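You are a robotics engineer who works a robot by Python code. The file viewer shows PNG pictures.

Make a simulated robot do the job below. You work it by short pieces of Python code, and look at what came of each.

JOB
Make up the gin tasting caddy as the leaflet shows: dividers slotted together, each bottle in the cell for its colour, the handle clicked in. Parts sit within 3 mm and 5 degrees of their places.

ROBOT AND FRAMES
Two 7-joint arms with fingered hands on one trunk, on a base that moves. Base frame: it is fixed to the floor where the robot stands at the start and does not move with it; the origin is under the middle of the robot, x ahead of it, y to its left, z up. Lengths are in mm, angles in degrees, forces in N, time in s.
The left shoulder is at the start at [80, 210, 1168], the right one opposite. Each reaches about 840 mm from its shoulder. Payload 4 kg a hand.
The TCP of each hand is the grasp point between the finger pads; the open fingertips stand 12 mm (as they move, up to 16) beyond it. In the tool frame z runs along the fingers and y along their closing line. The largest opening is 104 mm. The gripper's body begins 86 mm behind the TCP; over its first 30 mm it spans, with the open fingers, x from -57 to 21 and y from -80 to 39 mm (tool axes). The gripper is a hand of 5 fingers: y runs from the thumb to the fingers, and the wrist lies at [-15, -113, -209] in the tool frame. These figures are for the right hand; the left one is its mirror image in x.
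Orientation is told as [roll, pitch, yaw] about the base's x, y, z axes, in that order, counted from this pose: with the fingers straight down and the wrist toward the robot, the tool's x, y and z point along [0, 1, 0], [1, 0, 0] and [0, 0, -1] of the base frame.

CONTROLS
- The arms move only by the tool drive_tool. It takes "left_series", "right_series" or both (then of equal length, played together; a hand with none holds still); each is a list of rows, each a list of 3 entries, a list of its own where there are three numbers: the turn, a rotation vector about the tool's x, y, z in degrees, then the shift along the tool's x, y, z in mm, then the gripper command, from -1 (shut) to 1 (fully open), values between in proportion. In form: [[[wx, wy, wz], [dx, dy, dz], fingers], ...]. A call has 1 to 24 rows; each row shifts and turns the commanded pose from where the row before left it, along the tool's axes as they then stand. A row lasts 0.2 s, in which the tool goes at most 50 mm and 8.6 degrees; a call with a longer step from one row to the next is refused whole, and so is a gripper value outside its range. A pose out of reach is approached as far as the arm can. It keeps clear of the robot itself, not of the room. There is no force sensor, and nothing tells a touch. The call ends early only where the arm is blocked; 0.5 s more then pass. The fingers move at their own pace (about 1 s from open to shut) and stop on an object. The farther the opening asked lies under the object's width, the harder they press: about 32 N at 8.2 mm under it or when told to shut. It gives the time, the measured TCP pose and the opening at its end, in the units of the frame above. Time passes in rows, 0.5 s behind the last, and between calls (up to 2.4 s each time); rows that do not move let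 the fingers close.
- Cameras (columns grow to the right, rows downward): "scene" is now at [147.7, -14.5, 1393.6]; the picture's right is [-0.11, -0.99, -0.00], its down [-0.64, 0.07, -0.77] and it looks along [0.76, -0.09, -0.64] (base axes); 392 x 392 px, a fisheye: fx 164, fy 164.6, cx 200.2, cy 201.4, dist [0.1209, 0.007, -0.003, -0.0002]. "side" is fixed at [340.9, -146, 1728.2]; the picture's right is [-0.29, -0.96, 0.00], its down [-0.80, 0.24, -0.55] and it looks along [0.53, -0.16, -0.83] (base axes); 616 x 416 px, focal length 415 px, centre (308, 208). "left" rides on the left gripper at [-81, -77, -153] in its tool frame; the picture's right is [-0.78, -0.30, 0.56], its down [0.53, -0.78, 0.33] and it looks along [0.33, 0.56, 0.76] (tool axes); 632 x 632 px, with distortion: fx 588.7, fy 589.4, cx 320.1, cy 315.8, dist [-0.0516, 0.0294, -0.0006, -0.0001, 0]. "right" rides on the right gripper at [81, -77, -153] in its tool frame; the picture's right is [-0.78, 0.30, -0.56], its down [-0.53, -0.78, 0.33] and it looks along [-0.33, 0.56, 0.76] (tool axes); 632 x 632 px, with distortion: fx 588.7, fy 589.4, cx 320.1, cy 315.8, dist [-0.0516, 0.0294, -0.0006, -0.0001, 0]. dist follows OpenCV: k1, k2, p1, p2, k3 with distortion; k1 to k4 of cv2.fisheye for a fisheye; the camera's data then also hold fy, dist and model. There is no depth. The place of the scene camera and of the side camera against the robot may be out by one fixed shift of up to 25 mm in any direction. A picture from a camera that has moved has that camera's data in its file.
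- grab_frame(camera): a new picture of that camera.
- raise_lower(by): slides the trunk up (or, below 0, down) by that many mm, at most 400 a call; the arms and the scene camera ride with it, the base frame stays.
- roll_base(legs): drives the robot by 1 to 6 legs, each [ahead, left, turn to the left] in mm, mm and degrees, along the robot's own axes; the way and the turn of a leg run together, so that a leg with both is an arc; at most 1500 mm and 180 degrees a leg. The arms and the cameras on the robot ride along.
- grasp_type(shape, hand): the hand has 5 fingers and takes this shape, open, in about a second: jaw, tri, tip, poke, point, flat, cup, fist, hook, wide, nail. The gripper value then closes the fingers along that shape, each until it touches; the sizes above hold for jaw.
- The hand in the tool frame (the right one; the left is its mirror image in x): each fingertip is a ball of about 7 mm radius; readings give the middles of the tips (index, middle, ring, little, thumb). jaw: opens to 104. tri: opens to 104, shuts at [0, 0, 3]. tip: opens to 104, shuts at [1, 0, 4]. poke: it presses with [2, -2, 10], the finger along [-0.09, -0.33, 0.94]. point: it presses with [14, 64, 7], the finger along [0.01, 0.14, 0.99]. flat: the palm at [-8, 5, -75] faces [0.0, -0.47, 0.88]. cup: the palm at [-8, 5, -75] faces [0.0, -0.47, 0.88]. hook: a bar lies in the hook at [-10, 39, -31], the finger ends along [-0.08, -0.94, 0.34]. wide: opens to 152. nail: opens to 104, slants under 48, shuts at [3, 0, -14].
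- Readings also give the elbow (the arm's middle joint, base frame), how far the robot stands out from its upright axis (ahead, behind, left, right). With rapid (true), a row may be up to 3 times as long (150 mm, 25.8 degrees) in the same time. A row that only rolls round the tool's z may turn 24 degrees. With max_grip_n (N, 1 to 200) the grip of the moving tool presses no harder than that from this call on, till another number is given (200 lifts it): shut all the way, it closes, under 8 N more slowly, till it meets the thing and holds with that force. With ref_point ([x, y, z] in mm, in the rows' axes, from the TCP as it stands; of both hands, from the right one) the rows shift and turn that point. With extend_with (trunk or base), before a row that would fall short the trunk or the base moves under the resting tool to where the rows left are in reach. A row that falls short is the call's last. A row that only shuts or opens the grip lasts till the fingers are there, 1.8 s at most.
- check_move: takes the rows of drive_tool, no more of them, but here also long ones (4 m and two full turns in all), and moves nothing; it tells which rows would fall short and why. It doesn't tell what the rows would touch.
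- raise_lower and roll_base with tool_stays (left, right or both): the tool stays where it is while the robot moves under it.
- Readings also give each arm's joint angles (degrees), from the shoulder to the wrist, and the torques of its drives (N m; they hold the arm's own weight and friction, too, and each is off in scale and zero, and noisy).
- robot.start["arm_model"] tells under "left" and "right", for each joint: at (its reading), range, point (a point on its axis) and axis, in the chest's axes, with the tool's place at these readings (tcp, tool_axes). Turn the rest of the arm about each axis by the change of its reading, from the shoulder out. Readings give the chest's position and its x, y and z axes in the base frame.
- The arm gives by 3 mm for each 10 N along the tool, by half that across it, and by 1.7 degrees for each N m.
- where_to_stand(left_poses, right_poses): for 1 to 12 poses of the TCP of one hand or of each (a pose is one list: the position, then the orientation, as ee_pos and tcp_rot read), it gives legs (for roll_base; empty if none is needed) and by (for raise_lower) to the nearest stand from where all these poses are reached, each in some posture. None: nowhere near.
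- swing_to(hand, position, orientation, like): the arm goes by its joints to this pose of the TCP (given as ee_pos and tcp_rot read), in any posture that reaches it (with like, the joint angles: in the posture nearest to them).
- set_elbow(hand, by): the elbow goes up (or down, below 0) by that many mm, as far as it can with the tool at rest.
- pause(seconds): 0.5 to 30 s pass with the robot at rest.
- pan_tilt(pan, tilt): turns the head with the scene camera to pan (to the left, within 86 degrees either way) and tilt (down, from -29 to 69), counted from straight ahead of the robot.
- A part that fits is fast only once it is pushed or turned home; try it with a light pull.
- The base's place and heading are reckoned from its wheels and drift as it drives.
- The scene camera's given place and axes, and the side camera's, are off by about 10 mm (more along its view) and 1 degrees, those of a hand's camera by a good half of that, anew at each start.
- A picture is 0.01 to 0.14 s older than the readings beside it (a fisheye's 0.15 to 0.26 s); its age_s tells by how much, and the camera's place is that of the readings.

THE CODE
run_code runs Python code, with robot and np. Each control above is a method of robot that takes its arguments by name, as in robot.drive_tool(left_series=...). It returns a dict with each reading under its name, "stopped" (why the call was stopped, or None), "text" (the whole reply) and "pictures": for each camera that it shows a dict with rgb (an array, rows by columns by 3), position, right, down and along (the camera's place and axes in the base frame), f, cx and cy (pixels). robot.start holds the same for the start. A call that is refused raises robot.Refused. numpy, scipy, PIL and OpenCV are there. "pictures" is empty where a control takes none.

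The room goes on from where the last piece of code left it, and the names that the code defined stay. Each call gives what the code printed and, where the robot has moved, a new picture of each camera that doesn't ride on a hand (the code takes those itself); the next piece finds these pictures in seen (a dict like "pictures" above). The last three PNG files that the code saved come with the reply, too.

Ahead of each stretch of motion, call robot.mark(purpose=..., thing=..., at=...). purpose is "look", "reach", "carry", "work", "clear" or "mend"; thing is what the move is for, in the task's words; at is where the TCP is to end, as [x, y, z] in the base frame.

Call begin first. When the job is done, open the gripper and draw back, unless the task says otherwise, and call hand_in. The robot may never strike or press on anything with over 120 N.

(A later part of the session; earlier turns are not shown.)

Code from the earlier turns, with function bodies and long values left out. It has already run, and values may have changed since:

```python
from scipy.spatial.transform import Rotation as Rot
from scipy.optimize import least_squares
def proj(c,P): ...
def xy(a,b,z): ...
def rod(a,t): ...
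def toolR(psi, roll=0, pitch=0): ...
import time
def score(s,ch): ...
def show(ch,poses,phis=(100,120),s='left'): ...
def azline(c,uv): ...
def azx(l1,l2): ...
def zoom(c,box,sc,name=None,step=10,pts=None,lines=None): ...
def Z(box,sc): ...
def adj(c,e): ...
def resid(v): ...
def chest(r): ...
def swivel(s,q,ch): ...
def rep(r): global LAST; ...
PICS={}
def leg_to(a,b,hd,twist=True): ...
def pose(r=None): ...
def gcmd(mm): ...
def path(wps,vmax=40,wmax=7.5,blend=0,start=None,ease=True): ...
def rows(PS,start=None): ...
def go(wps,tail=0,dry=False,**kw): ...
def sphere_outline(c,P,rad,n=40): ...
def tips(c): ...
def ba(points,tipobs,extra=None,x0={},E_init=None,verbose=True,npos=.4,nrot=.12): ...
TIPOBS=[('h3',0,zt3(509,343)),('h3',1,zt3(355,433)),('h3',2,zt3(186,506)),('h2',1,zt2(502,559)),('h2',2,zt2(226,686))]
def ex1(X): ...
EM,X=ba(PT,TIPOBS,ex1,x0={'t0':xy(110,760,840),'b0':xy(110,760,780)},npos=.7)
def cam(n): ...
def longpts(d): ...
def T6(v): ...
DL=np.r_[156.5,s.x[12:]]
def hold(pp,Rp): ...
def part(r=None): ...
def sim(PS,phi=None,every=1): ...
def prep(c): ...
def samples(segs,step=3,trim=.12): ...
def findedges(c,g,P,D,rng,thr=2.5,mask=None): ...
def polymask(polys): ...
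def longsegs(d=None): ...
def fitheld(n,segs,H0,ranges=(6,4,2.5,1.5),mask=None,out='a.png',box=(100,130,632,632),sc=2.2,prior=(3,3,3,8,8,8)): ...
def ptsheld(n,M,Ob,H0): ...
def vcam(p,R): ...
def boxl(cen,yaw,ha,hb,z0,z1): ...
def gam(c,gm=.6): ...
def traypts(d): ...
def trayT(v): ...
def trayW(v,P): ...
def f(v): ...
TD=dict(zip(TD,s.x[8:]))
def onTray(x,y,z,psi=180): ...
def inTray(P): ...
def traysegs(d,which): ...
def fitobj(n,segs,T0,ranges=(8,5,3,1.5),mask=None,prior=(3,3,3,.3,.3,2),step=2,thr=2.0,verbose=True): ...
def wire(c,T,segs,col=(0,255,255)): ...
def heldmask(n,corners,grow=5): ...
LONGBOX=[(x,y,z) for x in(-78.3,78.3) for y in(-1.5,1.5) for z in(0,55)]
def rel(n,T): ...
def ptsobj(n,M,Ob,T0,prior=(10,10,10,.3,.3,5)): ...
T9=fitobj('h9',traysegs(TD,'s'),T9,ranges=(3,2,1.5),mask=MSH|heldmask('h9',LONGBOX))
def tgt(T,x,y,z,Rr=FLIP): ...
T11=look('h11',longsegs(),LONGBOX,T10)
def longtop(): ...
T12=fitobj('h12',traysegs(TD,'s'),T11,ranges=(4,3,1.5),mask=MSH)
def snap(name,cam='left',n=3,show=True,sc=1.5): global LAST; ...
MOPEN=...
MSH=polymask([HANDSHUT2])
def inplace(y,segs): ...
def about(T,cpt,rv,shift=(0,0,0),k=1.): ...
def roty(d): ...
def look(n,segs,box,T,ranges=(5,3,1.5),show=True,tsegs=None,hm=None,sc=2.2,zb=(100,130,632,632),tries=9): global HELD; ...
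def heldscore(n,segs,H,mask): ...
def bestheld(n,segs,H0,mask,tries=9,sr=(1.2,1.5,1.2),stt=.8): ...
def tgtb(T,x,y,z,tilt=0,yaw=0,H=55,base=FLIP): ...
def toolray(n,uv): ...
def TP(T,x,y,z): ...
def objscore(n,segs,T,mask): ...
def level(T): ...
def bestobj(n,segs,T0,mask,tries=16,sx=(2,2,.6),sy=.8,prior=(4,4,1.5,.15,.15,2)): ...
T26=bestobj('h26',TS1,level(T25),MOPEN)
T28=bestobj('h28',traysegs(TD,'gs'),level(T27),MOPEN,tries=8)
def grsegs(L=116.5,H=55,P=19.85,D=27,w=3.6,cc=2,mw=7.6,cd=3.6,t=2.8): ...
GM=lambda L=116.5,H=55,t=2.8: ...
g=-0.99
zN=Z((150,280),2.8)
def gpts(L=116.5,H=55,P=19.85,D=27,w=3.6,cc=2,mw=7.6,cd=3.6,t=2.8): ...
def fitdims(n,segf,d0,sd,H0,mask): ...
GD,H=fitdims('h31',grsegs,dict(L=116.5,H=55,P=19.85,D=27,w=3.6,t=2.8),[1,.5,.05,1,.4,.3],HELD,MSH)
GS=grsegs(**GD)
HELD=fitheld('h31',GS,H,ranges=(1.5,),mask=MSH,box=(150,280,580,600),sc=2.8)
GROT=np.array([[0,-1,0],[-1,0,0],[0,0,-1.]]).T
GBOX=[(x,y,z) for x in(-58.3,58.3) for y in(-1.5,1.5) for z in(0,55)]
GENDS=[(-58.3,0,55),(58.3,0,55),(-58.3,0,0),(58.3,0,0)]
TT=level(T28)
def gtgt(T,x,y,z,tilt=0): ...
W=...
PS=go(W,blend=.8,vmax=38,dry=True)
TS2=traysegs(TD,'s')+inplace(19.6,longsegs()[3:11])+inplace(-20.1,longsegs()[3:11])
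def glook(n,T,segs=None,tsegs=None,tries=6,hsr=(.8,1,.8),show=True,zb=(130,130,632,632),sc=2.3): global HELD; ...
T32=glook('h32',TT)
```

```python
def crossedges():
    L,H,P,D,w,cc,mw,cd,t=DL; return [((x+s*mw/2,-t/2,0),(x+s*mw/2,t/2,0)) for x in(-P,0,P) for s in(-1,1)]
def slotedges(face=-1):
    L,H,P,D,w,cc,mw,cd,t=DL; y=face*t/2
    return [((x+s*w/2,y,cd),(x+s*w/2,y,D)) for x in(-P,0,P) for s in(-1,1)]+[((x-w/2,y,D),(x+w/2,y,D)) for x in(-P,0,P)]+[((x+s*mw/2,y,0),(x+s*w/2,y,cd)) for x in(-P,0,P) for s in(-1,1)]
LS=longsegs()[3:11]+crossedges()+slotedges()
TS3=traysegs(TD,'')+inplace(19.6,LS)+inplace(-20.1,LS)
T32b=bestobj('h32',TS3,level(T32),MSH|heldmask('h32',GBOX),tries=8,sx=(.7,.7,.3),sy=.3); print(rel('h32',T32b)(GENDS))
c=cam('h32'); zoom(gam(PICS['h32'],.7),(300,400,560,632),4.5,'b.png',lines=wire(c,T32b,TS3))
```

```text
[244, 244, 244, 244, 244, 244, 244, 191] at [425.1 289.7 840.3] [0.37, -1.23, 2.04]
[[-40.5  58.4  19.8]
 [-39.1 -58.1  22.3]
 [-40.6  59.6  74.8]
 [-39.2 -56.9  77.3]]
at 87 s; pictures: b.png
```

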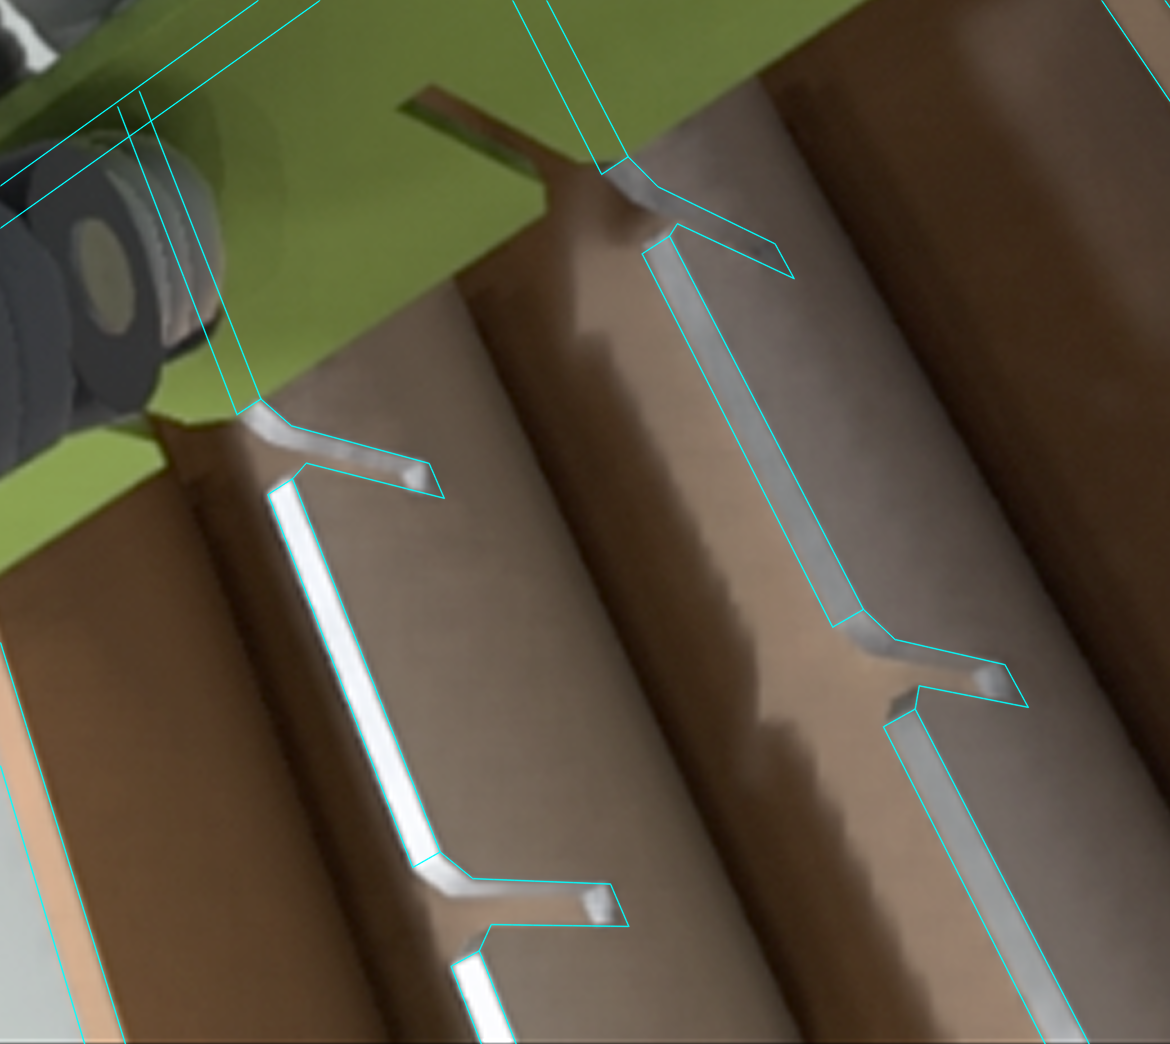

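```python
DIM0=dict(hl=82.9,hw=62.8,tw=4.,yb=19.6,yf=-20.1,zt=10.,P=39.8,D=28.,t=2.75,sw=15.5,sz=9.9,ap=7.9,xb=0.,xf=0.)
DSD=dict(hl=1,hw=1,tw=.3,yb=.5,yf=.5,zt=1,P=.5,D=1,t=.2,sw=.5,sz=1,ap=.5,xb=.4,xf=.4)
def model(d,what):
    td=dict(TD); td.update({k:d[k] for k in ('hl','hw','tw','sw','sz','ap')}); S=traysegs(td,'s' if 's' in what else '')
    P,D,t=d['P'],d['D'],d['t']; L=156.5; mw,w,cd=7.66,3.6,3.6; xs=[-L/2+2,-P-mw/2,-P+mw/2,-mw/2,mw/2,P-mw/2,P+mw/2,L/2-2]
    for key,y0,x0 in (('b',d['yb'],d['xb']),('f',d['yf'],d['xf'])):
        if key not in what: continue
        z=d['zt']
        for i in range(0,8,2): S+=[((x0+xs[i],y0+s*t/2,z),(x0+xs[i+1],y0+s*t/2,z)) for s in(-1,1)]
        for x in (-P,0,P):
            for s in (-1,1): S+=[((x0+x+s*mw/2,y0-t/2,z),(x0+x+s*mw/2,y0+t/2,z)),((x0+x+s*w/2,y0+t/2,z-cd),(x0+x+s*w/2,y0+t/2,z-D))]
            S+=[((x0+x-w/2,y0+t/2,z-D),(x0+x+w/2,y0+t/2,z-D))]
    return S
def calib(views,E0_,poses0,dim0,model=model,dsd=DSD,iters=(2.5,1.5),esd=(3,3,4,.4,.4,.4)):
    keys=list(dim0); nv=len(views); npz=len(poses0)
    cnt=[[max(int(np.linalg.norm(np.subtract(b,a))/2.5),1) for a,b in model(dim0,v['what'])] for v in views]
    def PD(d,k):
        S=model(d,views[k]['what']); A=np.array([s[0] for s in S],float); B=np.array([s[1] for s in S],float); idx=np.repeat(np.arange(len(S)),cnt[k]); t=np.concatenate([np.linspace(0,1,c+2)[1:-1] for c in cnt[k]])
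        D=(B-A)/np.linalg.norm(B-A,axis=1)[:,None]; return A[idx]+(B-A)[idx]*t[:,None],D[idx]
    def un(v): return v[:6],v[6:6+4*npz].reshape(-1,4),dict(zip(keys,v[6+4*npz:6+4*npz+len(keys)])),v[6+4*npz+len(keys):].reshape(-1,6)
    meas=[]
    for k,vw in enumerate(views):
        P,D=PD(dim0,k); T=vw['T']; meas.append(findedges(cam(vw['n']),prep(PICS[vw['n']]),P@T[0].T+T[1],D@T[0].T,2,mask=vw['mask'],thr=2))
    v=np.r_[E0_,np.ravel(poses0),[dim0[k] for k in keys],np.zeros(6*nv)]
    def f(v):
        E,PZ,d,N=un(v); r=[]
        for k,vw in enumerate(views):
            m,nn,ok=meas[k]; e=((proj(adj(PICS[vw['n']],E+N[k]),trayW(PZ[vw['pose']],PD(d,k)[0][ok]))-m[ok])*nn[ok]).sum(1)
            r.append(np.sign(e)*np.sqrt(np.log1p((e/.4)**2))*.45*(rob>0)+e*.3*(rob==0))
        for pc,i,uv in TIPOBS: r.append((proj(adj(PICS[pc],E),tips(PICS[pc])[i])[0]-uv)/2.5)
        r+=[E/np.array(esd),(N/np.array([.6]*3+[.08]*3)).ravel(),np.array([(d[k]-DIM0.get(k,dim0[k]))/dsd[k] for k in keys])]
        return np.concatenate(r)
    for rob in (0,1):
        s=least_squares(f,v,max_nfev=15); v=s.x
    E,PZ,d,N=un(v); sd=np.sqrt(np.diag(np.linalg.pinv(s.jac.T@s.jac)))
    print('mount',np.round(E,2).tolist(),'sd',np.round(sd[:6],2).tolist()); print(PZ); print({k:round(float(x),2) for k,x in d.items()}); print(np.round(N,2).tolist())
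    return E,PZ,d
def pm(n,H,box):
    global HELD
    old=HELD; HELD=H; m=heldmask(n,box,7); HELD=old; return m
def HH(t,e): return (Rot.from_euler('ZXY',e,degrees=True).as_matrix(),np.array(t,float))
m8=MSH|pm('h8',HH([-8.3,2.6,-14.8],[-15.8,6,2.1]),LONGBOX); T8=bestobj('h8',traysegs(TD,'s'),trayT([421,289,838,2.1]),m8,tries=6)
VIEWS=[dict(n='h8',T=T8,pose=0,what='s',mask=m8),dict(n='h9',T=T9,pose=0,what='s',mask=MSH|pm('h9',HH([-7.2,2.7,-16.5],[-16.8,5.4,2.6]),LONGBOX)),
 dict(n='h11',T=T11,pose=0,what='s',mask=MSH|pm('h11',HH([-7,4.7,-15.9],[-16.9,5.5,2.4]),[(x,y,z) for x in(-78.3,78.3) for y in(-1.5,1.5) for z in(0,12)])),
 dict(n='h12',T=T12,pose=0,what='b',mask=MOPEN),dict(n='h26',T=T26,pose=1,what='s',mask=MOPEN),dict(n='h28',T=T28,pose=1,what='bf',mask=MOPEN),dict(n='h32',T=T32b,pose=1,what='bf',mask=MSH|heldmask('h32',GBOX))]
t0=time.time(); E1,PZ,DIM=calib(VIEWS,EM,[[421,289,838,2.1],[423.5,289,838,1.6]],DIM0); print(time.time()-t0)
```

```text
[161, 161, 161, 151, 116, 96] at [422.1 289.2 837.6] [-0.01, 0.02, 2.2]
mount [2.05, -1.62, 4.46, 0.02, -0.04, 0.02] sd [0.5, 0.66, 0.99, 0.16, 0.11, 0.19]
[[420.8 289.3 838.1   2.1]
 [423.6 288.9 837.8   1.6]]
{'hl': 82.88, 'hw': 62.86, 'tw': 4.04, 'yb': 19.58, 'yf': -20.6, 'zt': 9.36, 'P': 40.16, 'D': 27.62, 't': 2.6, 'sw': 15.5, 'sz': 10.2, 'ap': 7.89, 'xb': -0.35, 'xf': 0.16}
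[[-0.53, -0.61, 0.64, 0.06, -0.02, 0.07], [0.83, 0.25, -0.43, 0.0, 0.04, -0.05], [0.19, 0.45, -0.53, -0.04, 0.02, -0.02], [-0.47, -0.18, 0.32, -0.09, 0.0, -0.01], [-0.46, -0.53, -0.11, 0.02, -0.04, -0.02], [0.48, 0.78, -0.21, 0.01, -0.0, 0.02], [-0.23, 0.18, 0.3, 0.0, -0.02, 0.01]]
14.11592149734497
at 87 s; pictures: none, as the robot has not moved
```

```python
EM=E1.copy(); TD.update(hl=83.,hw=63.,tw=4.,ap=8.,sz=10.)
DL=np.array([157,55,40,27.7,3.55,2,7.6,3.6,2.6]); DIM.update(hl=83.,hw=63.,tw=4.,P=40.,zt=9.7,yb=19.6,yf=-20.5,xb=-.3,xf=.1)
GD=dict(L=117,H=55,P=20,D=26.8,w=3.55,t=2.55); GS=grsegs(**GD); TS3=model(DIM,'bf')
HELD=bestheld('h32',GS,HELD,MSH,3,sr=(.3,.3,.3),stt=.3)
TT=trayT(PZ[1]); T32=bestobj('h32',TS3,TT,MSH|heldmask('h32',GBOX),tries=6,sx=(.7,.7,.3),sy=.3,prior=(2,2,1,.03,.03,.5)); print(rel('h32',T32)(GENDS))
c=cam('h32'); p,R=part(); zoom(gam(PICS['h32'],.7),(230,290,632,632),3,'b.png',lines=wire(c,T32,TS3)+wire(c,(R,p),GS,(255,255,0)))
```

```text
[114, 114, 114] held: t [  1.4  -1.  -10.4] yaw,pitch,roll [-4.6  3.5  0.4] n 127 med 0.15 sd [0.08, 0.2, 0.35, 0.1, 0.13, 0.08]
[273, 273, 273, 273, 273, 119] at [424.1 289.1 837.8] [0.0, -0.0, 1.65]
[[-40.9  58.5  21.5]
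 [-38.7 -58.   23.1]
 [-42.1  59.3  76.5]
 [-39.9 -57.3  78.1]]
at 87 s; pictures: b.png
```

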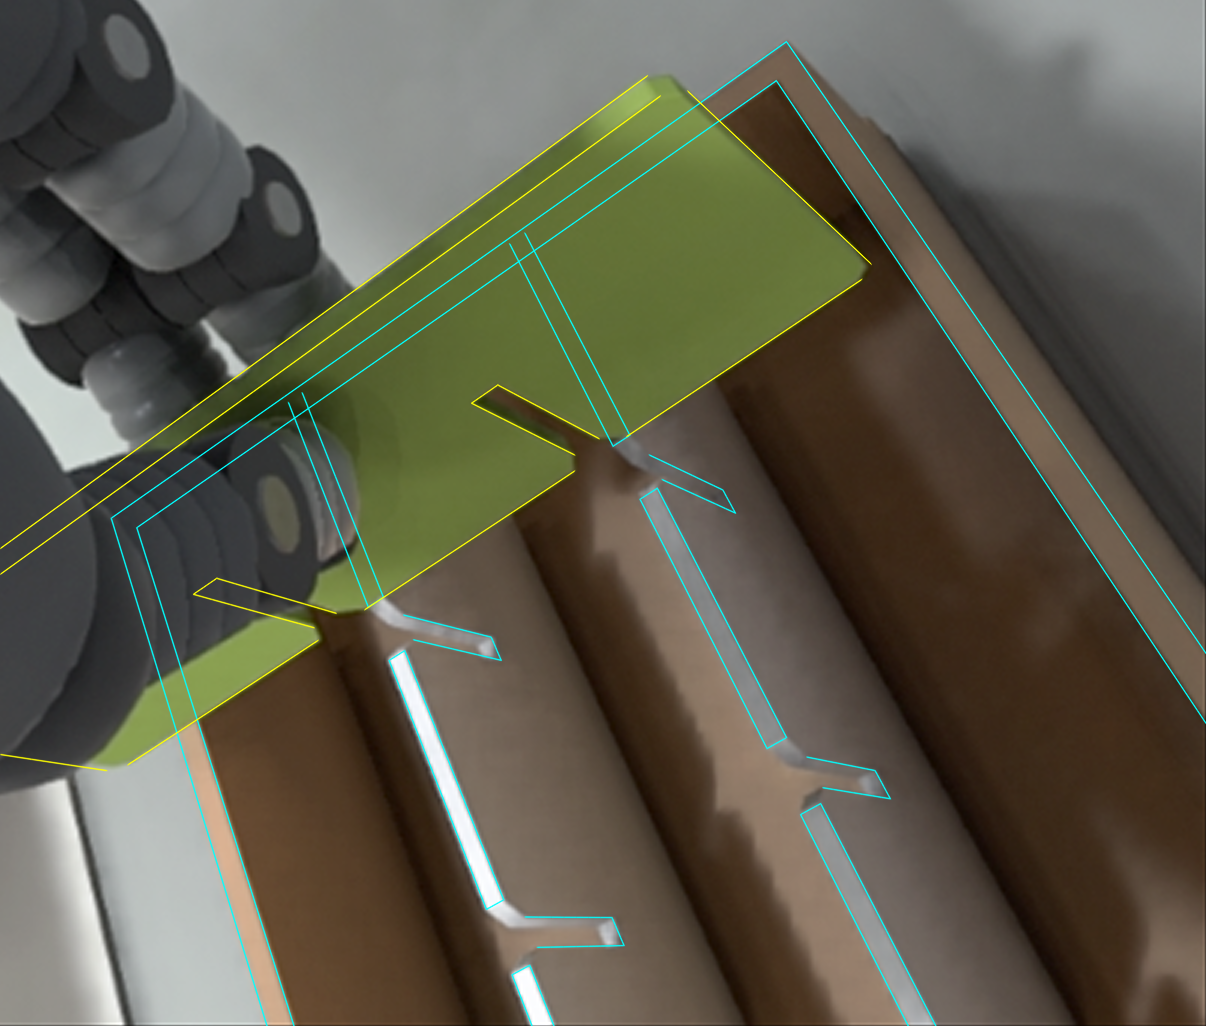

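```python
def glook(n,T,segs=None,tsegs=None,tries=5,hsr=(.6,.8,.6),show=True,zb=(200,200,632,632),sc=2.6,extra=None):
    global HELD
    snap(n,show=False); segs=segs or GS; tsegs=tsegs or TS3
    HELD=bestheld(n,segs,HELD,MSH if extra is None else MSH|extra,tries,sr=hsr,stt=.4)
    T=bestobj(n,tsegs,level(T),MSH|heldmask(n,GBOX),tries=10,sx=(1.2,1.2,.5),sy=.4,prior=(3,3,1,.03,.03,1)); c=cam(n); p,R=part(PICS[n]['read'])
    print(rel(n,T)(GENDS)); print('torques',LAST['left_joint torques'])
    if show: zoom(gam(PICS[n],.7),zb,sc,'a.png',lines=wire(c,T,tsegs)+wire(c,(R,p),segs,(255,255,0)))
    return T
r=go([gtgt(T32,-40.1,-.4,14,-1.5)+(g,5),gtgt(T32,-40.1,-.6,4.5,-1.5)+(g,4)],ease=False,tail=2)
T33=glook('h33',T32)
```

```text
t 88.2 stopped: None | tcp [685.5  34.4 886. ] ab [423.9 247.1 886. ] rot [1.1, -3.3, 115.6] open 0.2
   q [  82.1   99.2 -129.7   91.5 -106.4   82.7  -34.5] phi 126 {'up': 163, 'fore': 88, 'hand': 94, 'cam': 208} chest [-167.   466.4 1223.9] base [271.4, -443.1, -16.4]
   rows 7 err [-1.2 -0.3 -0.9] [ 0.  -0.3 -0.4]
   camera reading differs by [ 2.5 -0.9  0.7]
[110, 109, 109, 104, 87] held: t [  1.4  -0.9 -10.4] yaw,pitch,roll [-4.9  4.2  0.4] n 121 med 0.14 sd [0.08, 0.21, 0.35, 0.11, 0.13, 0.08]
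[224, 224, 223, 223, 223, 223, 223, 223] at [424.  289.8 837.7] [0.0, -0.0, 1.65]
[[-39.5  57.7   2.7]
 [-39.6 -58.9   5.4]
 [-40.3  58.9  57.7]
 [-40.3 -57.6  60.3]]
torques [-0.23, 12.58, 2.48, -0.56, -0.48, 0.93, 0.08]
at 88 s; pictures: scene, side, a.png
```

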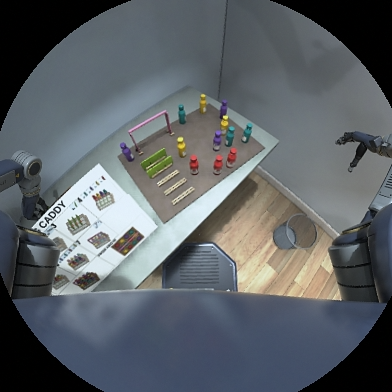

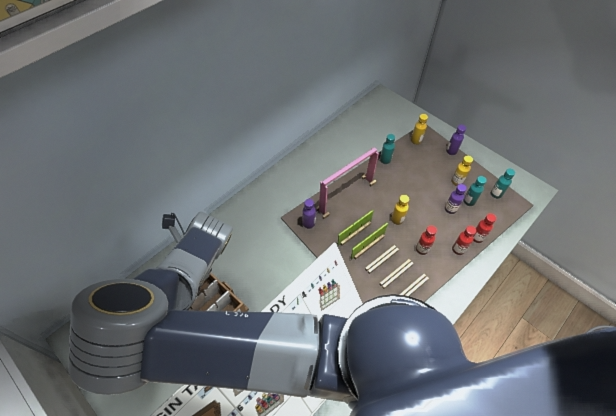

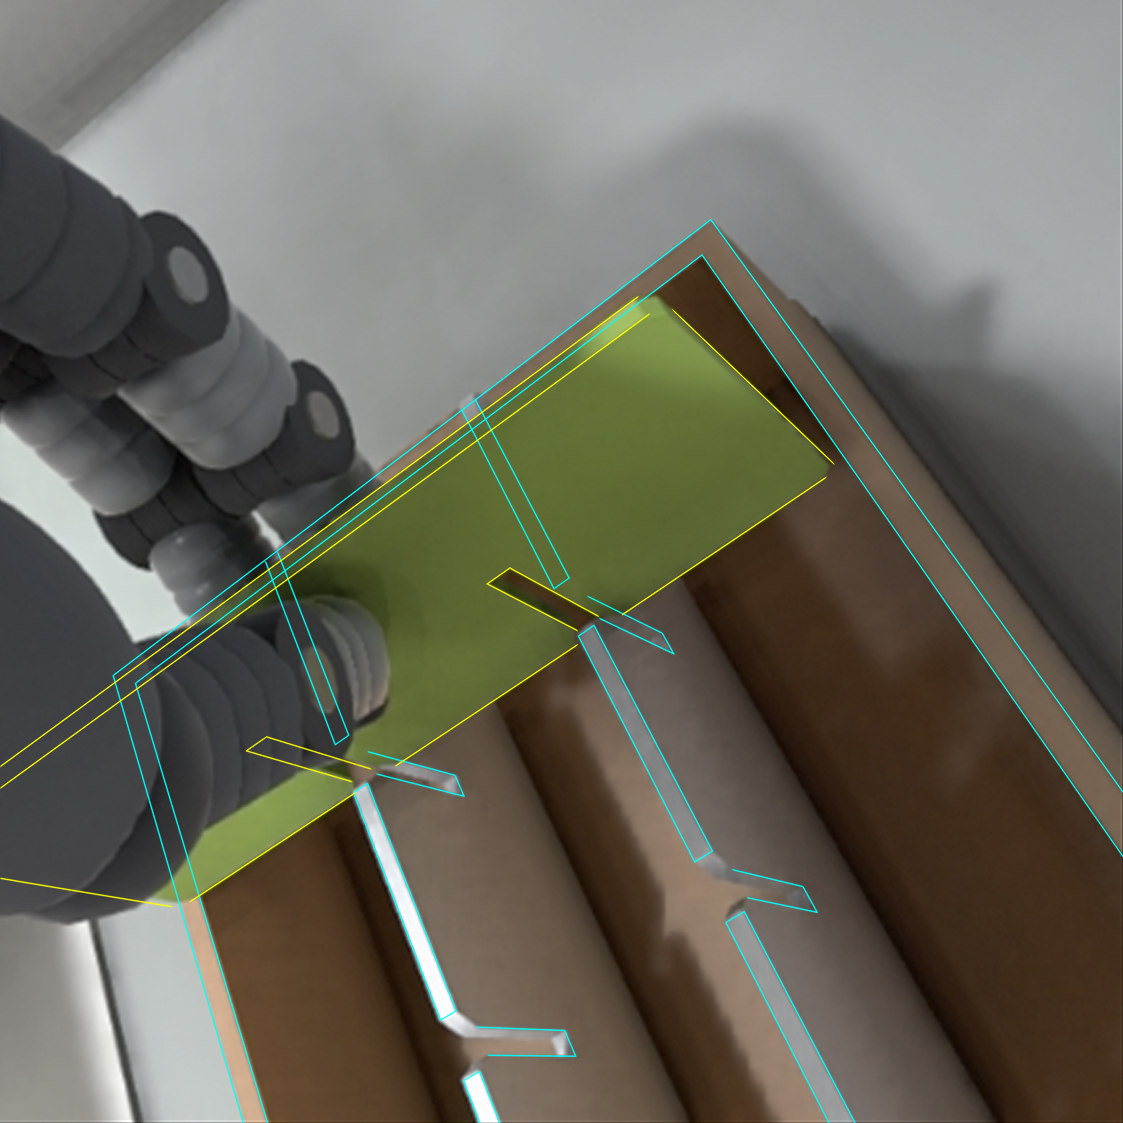

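```python
GENDS=[(-58.5,0,55),(58.5,0,55),(-58.5,0,0),(58.5,0,0)]
r=go([gtgt(T33,-40,-.6,.3,-1.8)+(g,2),gtgt(T33,-40,.4,-.2,-1.8)+(g,1),gtgt(T33,-40,.3,-7,-.5)+(g,2.5)],ease=False,tail=1)
GS2=GS[:2]+[((-58.5,-1.27,2),(-58.5,-1.27,42))]+GS[4:]
T34=glook('h34',T33,segs=GS2)
```

```text
t 89.7 stopped: None | tcp [687.7  36.8 877.5] ab [426.9 246.  877.5] rot [0.6, -4.2, 115.8] open 0.2
   q [  83.1   95.4 -127.6   90.5 -110.6   85.2  -34.2] phi 122 {'up': 147, 'fore': 80, 'hand': 94, 'cam': 210} chest [-166.6  466.6 1223.4] base [271.4, -443.1, -16.4]
   rows 7 err [0.6 2.8 2.1] [-0.   0.2  0.1]
[107, 77, 72, 62, 56] held: t [ 0.8  0.7 -8.8] yaw,pitch,roll [-5.2  6.3  5.5] n 118 med 0.1 sd [0.08, 0.22, 0.37, 0.11, 0.17, 0.1]
[232, 232, 231, 231, 227, 176, 175, 174] at [423.6 288.1 837.6] [-0.16, 0.0, 1.69]
[[-39.9  56.6 -11.6]
 [-39.6 -59.8  -0.3]
 [-41.9  61.9  43.1]
 [-41.6 -54.5  54.4]]
torques [0.07, 10.52, 1.76, 0.73, 0.41, 0.91, 0.02]
at 90 s; pictures: scene, side, a.png
```

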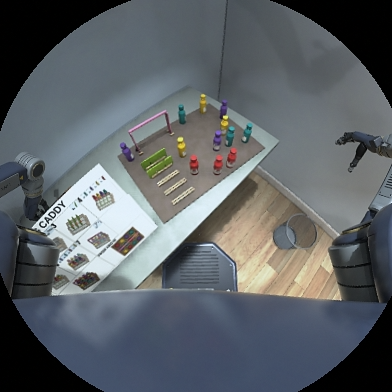

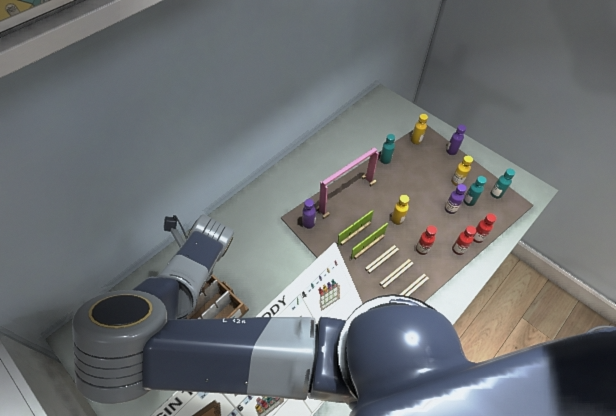

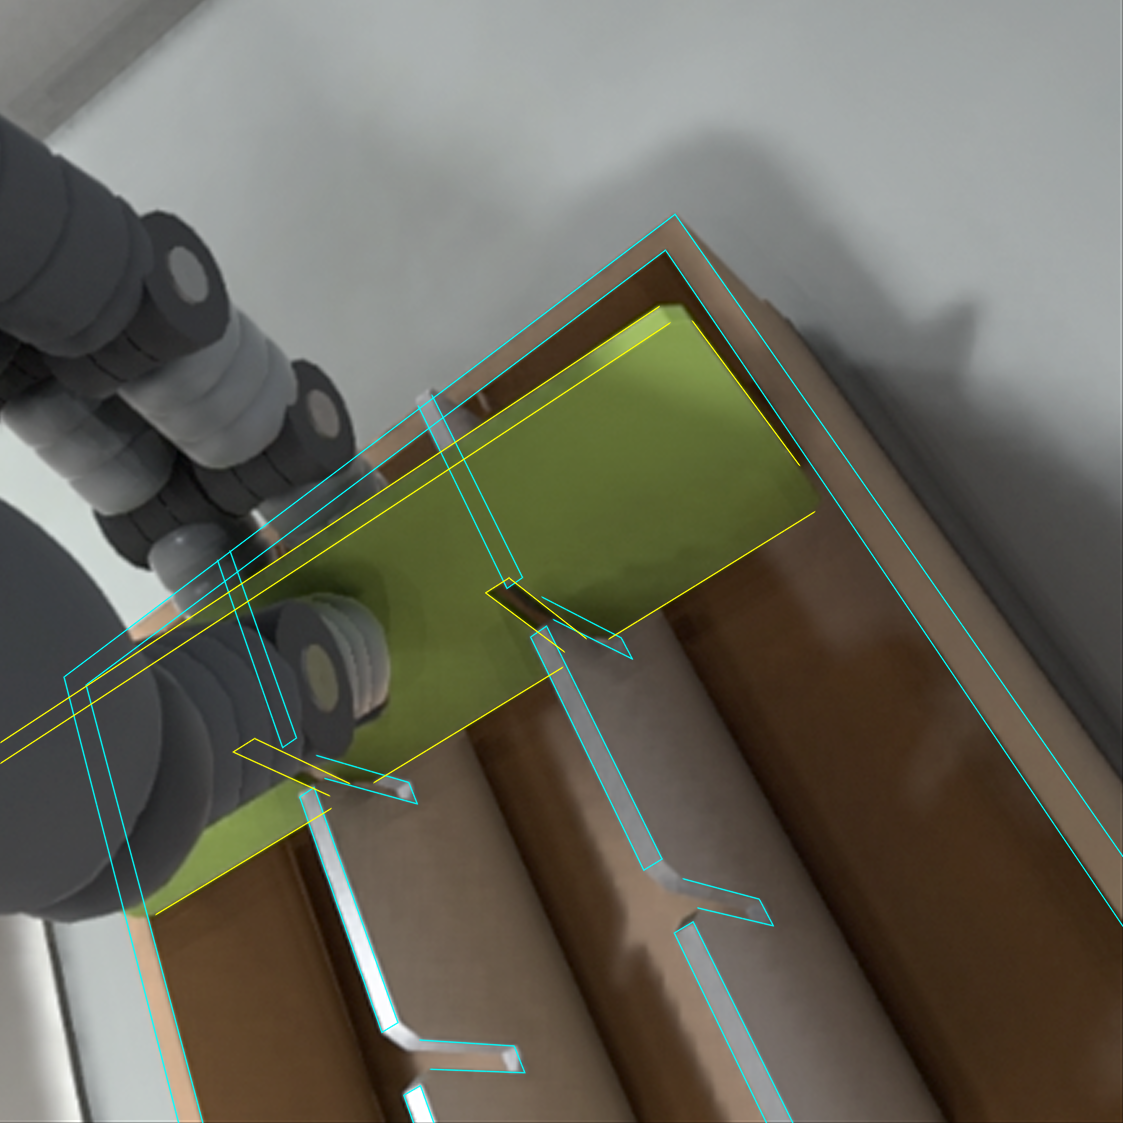

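```python
robot.mark(purpose='mend',thing='the first short divider',at=list(map(float,TP(T34,-40,0,46))))
r=go([gtgt(T34,-39.8,-.6,-2,-2.5)+(g,3),gtgt(T34,-39.8,.2,.8,0)+(g,2.5)],ease=False,wmax=1.5,tail=2)
T35=glook('h35',T34,segs=GS,tries=9,hsr=(1.5,1.5,1))
```

```text
t 91.2 stopped: None | tcp [683.5  31.4 883.4] ab [420.7 248.7 883.4] rot [-4.6, -6.6, 116.0] open 0.2
   q [  83.2   96.4 -129.    95.7 -115.1   85.9  -25.8] phi 123 {'up': 152, 'fore': 65, 'hand': 72, 'cam': 190} chest [-167.   466.4 1223.4] base [271.3, -443.1, -16.4]
   rows 7 err [-2.9 -2.4 -1.3] [-0.2  0.1 -0. ]
   camera reading differs by [2.1 1.3 0.7]
[111, 111, 77, 72, 72, 72, 63, 58, 57] held: t [ 0.8 -0.5 -9.5] yaw,pitch,roll [-4.7  4.7  1.3] n 130 med 0.14 sd [0.1, 0.21, 0.36, 0.1, 0.18, 0.1]
[181, 181, 181, 181, 181, 181, 169, 169] at [423.7 289.2 837.8] [0.0, -0.0, 1.81]
[[-40.   59.8   4.2]
 [-41.2 -57.   -3.5]
 [-38.6  56.1  59.1]
 [-39.8 -60.6  51.4]]
torques [-0.38, 12.26, 2.64, -0.44, -0.44, 0.92, 0.0]
at 91 s; pictures: scene, side, a.png
```

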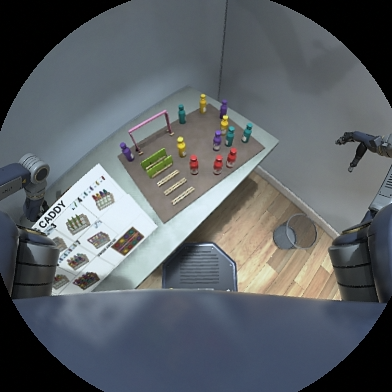

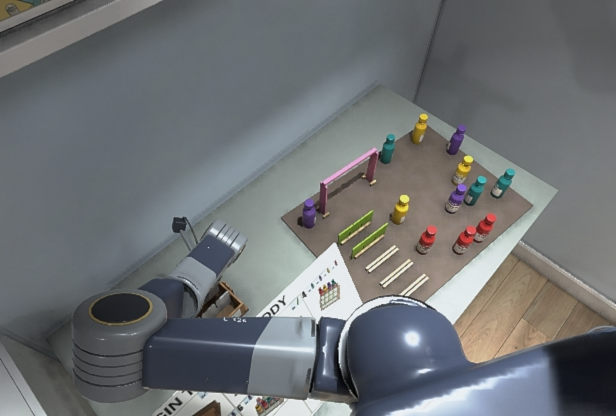

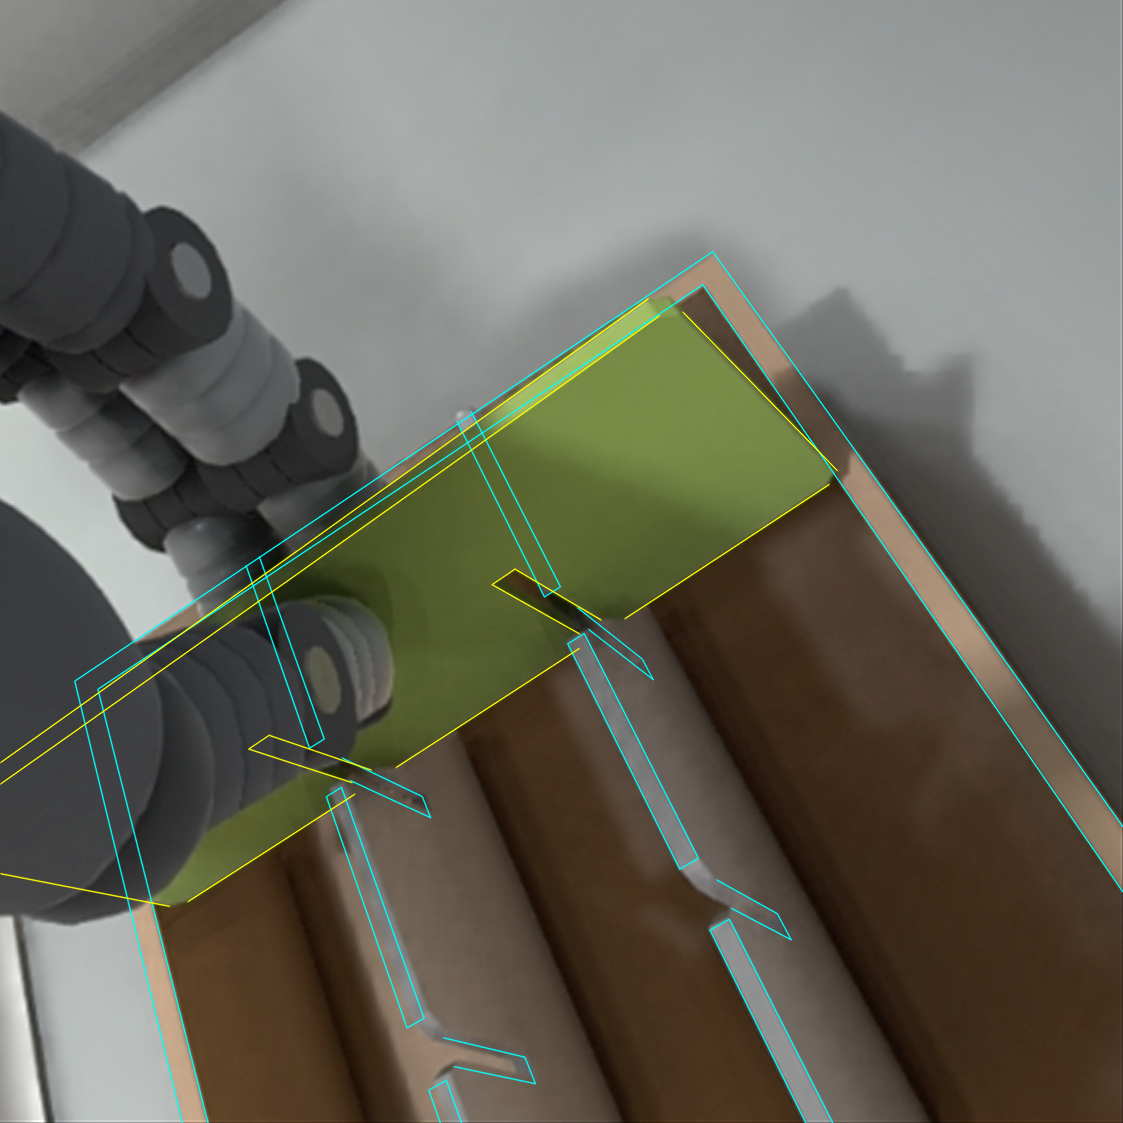

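```python
r=go([gtgt(T35,-40,0,-1.0,2.5)+(g,1.5)],ease=False,wmax=1,tail=2)
T36=glook('h36',T35,segs=GS)
```

```text
t 92.3 stopped: None | tcp [683.9  31.6 881. ] ab [421.1 248.7 881. ] rot [-3.8, -5.1, 116.5] open 0.2
   q [  83.7   96.3 -128.5   95.  -113.9   85.1  -27.1] phi 123 {'up': 152, 'fore': 68, 'hand': 76, 'cam': 193} chest [-166.9  466.5 1223.4] base [271.4, -443.1, -16.4]
   rows 5 err [-0.  -0.7 -1.4] [ 0.3 -0.2  0.1]
   camera reading differs by [ 2.9  1.1 -0.7]
[118, 118, 118, 118, 100] held: t [ 1.2 -0.1 -9.2] yaw,pitch,roll [-5.4  5.   1.7] n 132 med 0.12 sd [0.07, 0.18, 0.3, 0.09, 0.13, 0.08]
[207, 207, 206, 206, 206, 188, 104, 78] at [424.3 288.9 836.9] [0.0, -0.0, 1.62]
[[-39.8  58.5   0.4]
 [-38.  -58.4  -4.8]
 [-40.   56.   55.4]
 [-38.2 -60.9  50.1]]
torques [-0.34, 11.98, 2.49, -0.05, -0.55, 0.94, 0.12]
at 92 s; pictures: scene, side, a.png
```

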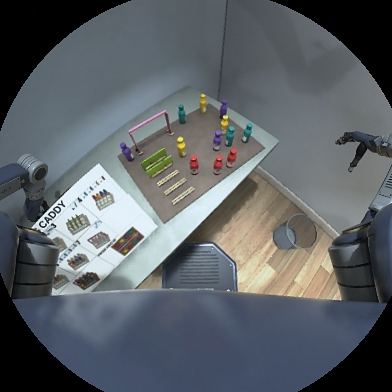

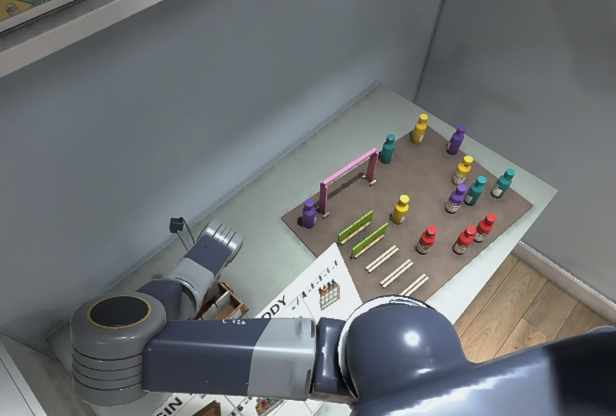

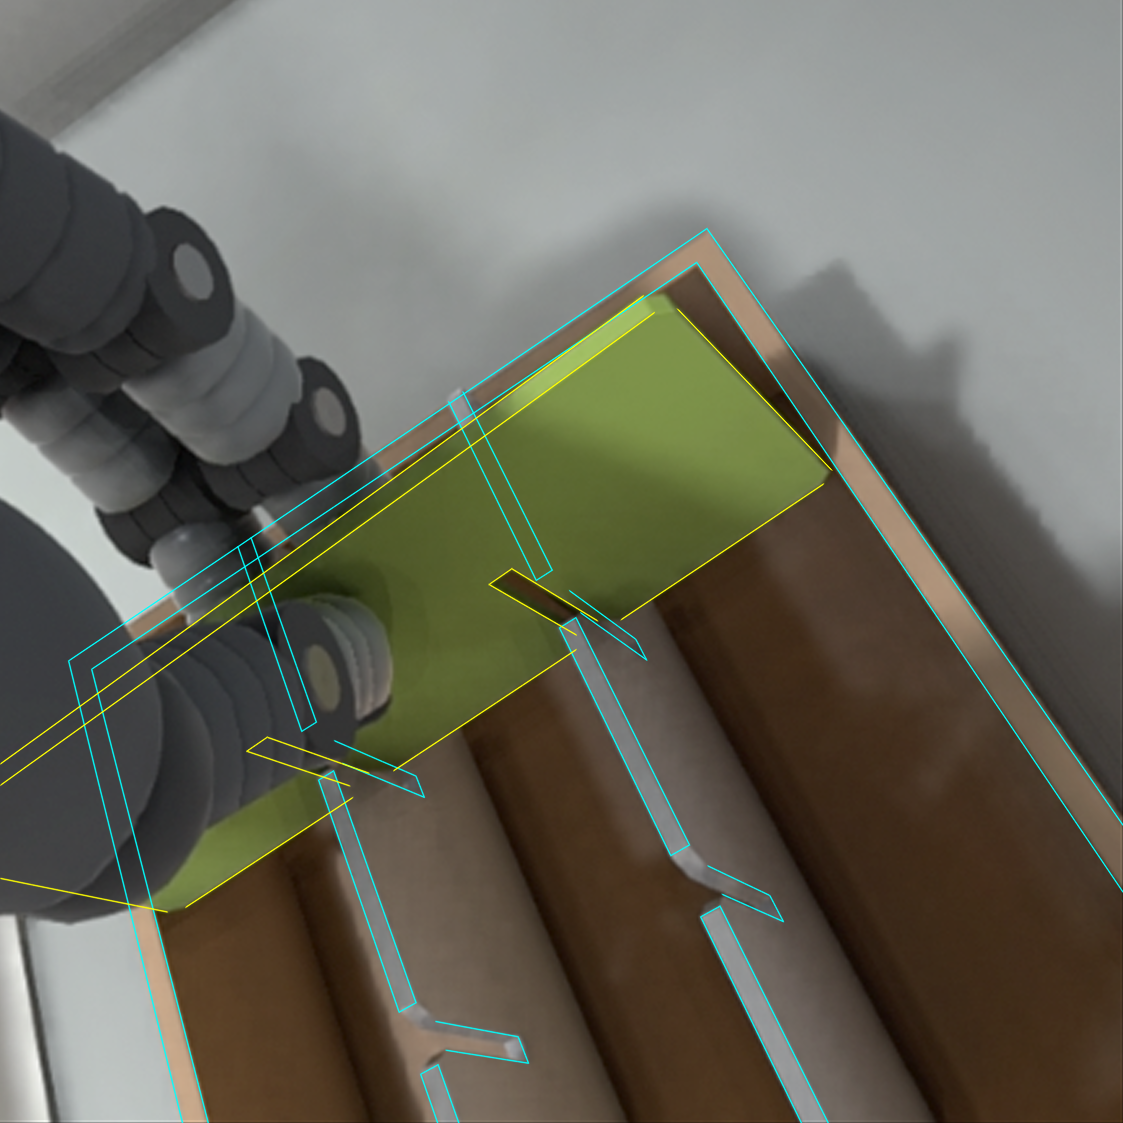

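```python
r=go([gtgt(T36,-39.6,-.15,-4.5,1.3)+(g,1.5),gtgt(T36,-39.8,0,-10,0)+(g,3)],ease=False,wmax=1,tail=1)
T37=glook('h37',T36,segs=GS2)
```

```text
t 93.7 stopped: None | tcp [683.9  34.  873.2] ab [422.3 246.6 873.2] rot [-1.1, -5.2, 115.2] open 0.2
   q [  82.8   95.3 -129.    92.4 -112.8   84.8  -30.8] phi 123 {'up': 147, 'fore': 71, 'hand': 84, 'cam': 201} chest [-167.   466.4 1223.4] base [271.4, -443.1, -16.4]
   rows 5 err [-2.8  0.2  0.4] [ 0.   0.1 -0.1]
   camera reading differs by [ 2.4 -0.7  0.5]
[104, 104, 104, 104, 84] held: t [ 0.8 -0.1 -9.4] yaw,pitch,roll [-4.9  5.1  1.8] n 114 med 0.13 sd [0.09, 0.27, 0.45, 0.13, 0.2, 0.11]
[247, 247, 247, 244, 244, 243, 243, 243] at [423.2 288.9 836.8] [-0.0, -0.26, 1.74]
[[-39.6  58.4  -9.1]
 [-41.2 -58.6  -8.6]
 [-39.5  58.6  45.9]
 [-41.1 -58.4  46.4]]
torques [-0.33, 11.89, 2.37, -0.4, -0.59, 0.83, 0.12]
at 94 s; pictures: scene, side, a.png
```

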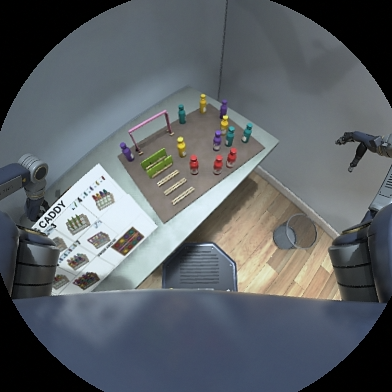

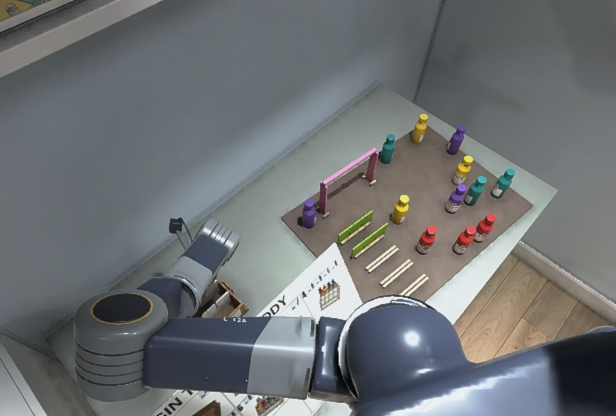

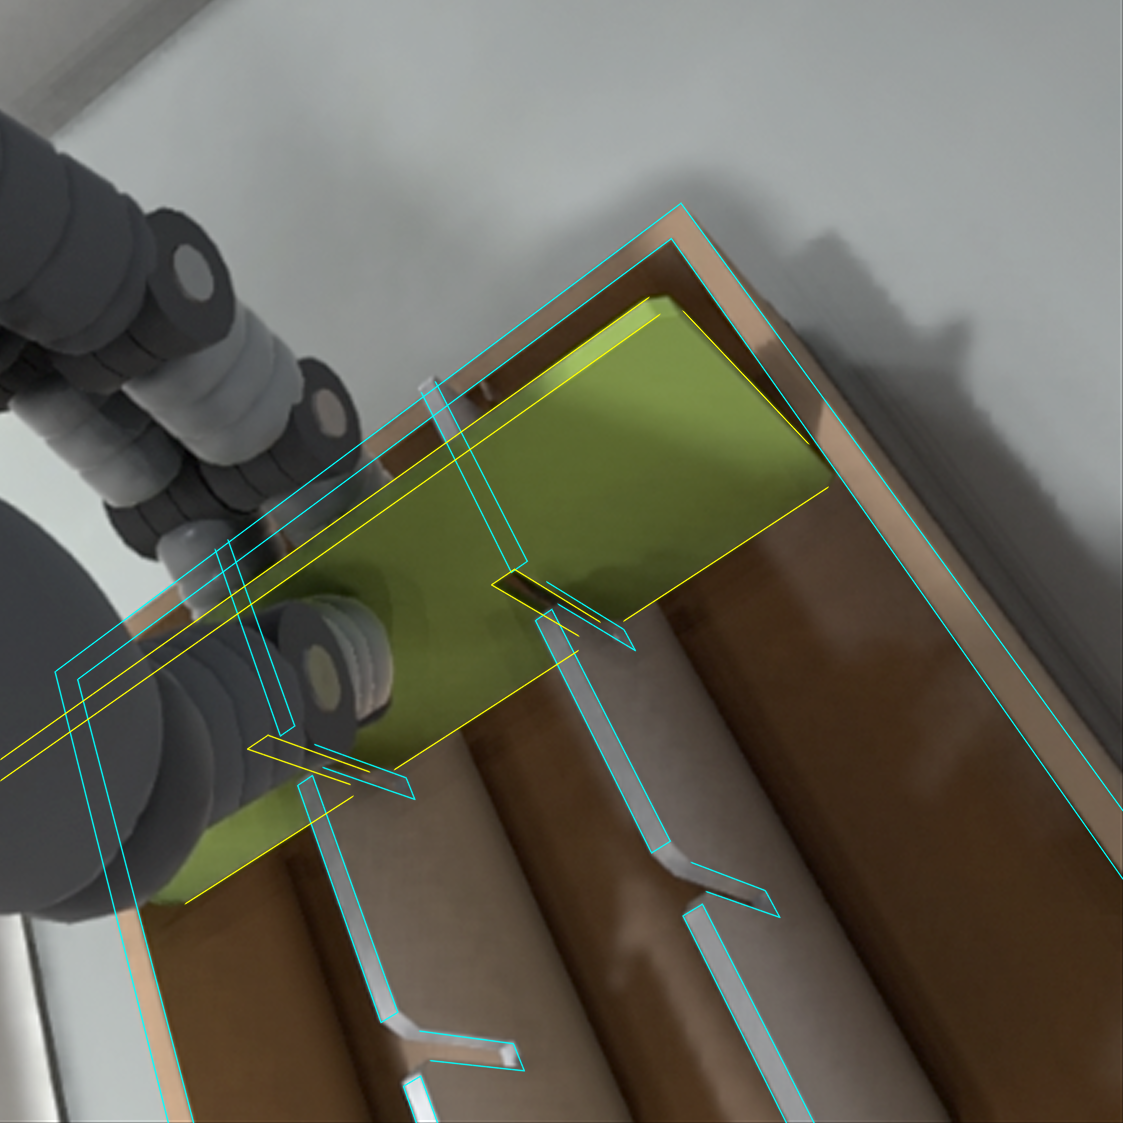

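```python
robot.mark(purpose='carry',thing='the first short divider',at=list(map(float,TP(T37,-40,0,1))))
r=go([gtgt(T37,-40,0,-15,0)+(g,3),gtgt(T37,-40,0,-27,0)+(g,4)],ease=False,wmax=1,tail=0)
GS3=GS[:2]+[((-58.5,-1.27,2),(-58.5,-1.27,26))]+GS[4:7]
T38=glook('h38',T37,segs=GS3)
```

```text
t 95.4 stopped: None | tcp [685.5  33.9 854.8] ab [423.6 247.5 854.8] rot [-1.5, -4.8, 115.8] open 0.2
   q [  82.1   92.7 -130.5   90.4 -114.2   83.5  -29.4] phi 123 {'up': 136, 'fore': 63, 'hand': 83, 'cam': 204} chest [-167.   466.4 1223.4] base [271.4, -443.1, -16.4]
   rows 6 err [ 0.3  0.6 -0.5] [-0.1 -0.2 -0.2]
   camera reading differs by [ 2.4 -0.7 -0.1]
[70, 69, 69, 69, 69] held: t [ 0.8 -0.3 -9.6] yaw,pitch,roll [-5.   5.2  1.9] n 75 med 0.13 sd [0.35, 1.14, 2.05, 0.43, 0.48, 0.25]
[227, 221, 221, 221, 221, 211, 211, 154] at [424.5 289.5 837.8] [0.26, -0.64, 1.87]
[[-39.7  58.6 -28.3]
 [-40.2 -58.4 -27.9]
 [-39.6  58.8  26.7]
 [-40.1 -58.2  27.1]]
torques [-0.29, 12.56, 2.1, 0.04, -0.53, 0.89, 0.03]
at 95 s; pictures: scene, side, a.png
```

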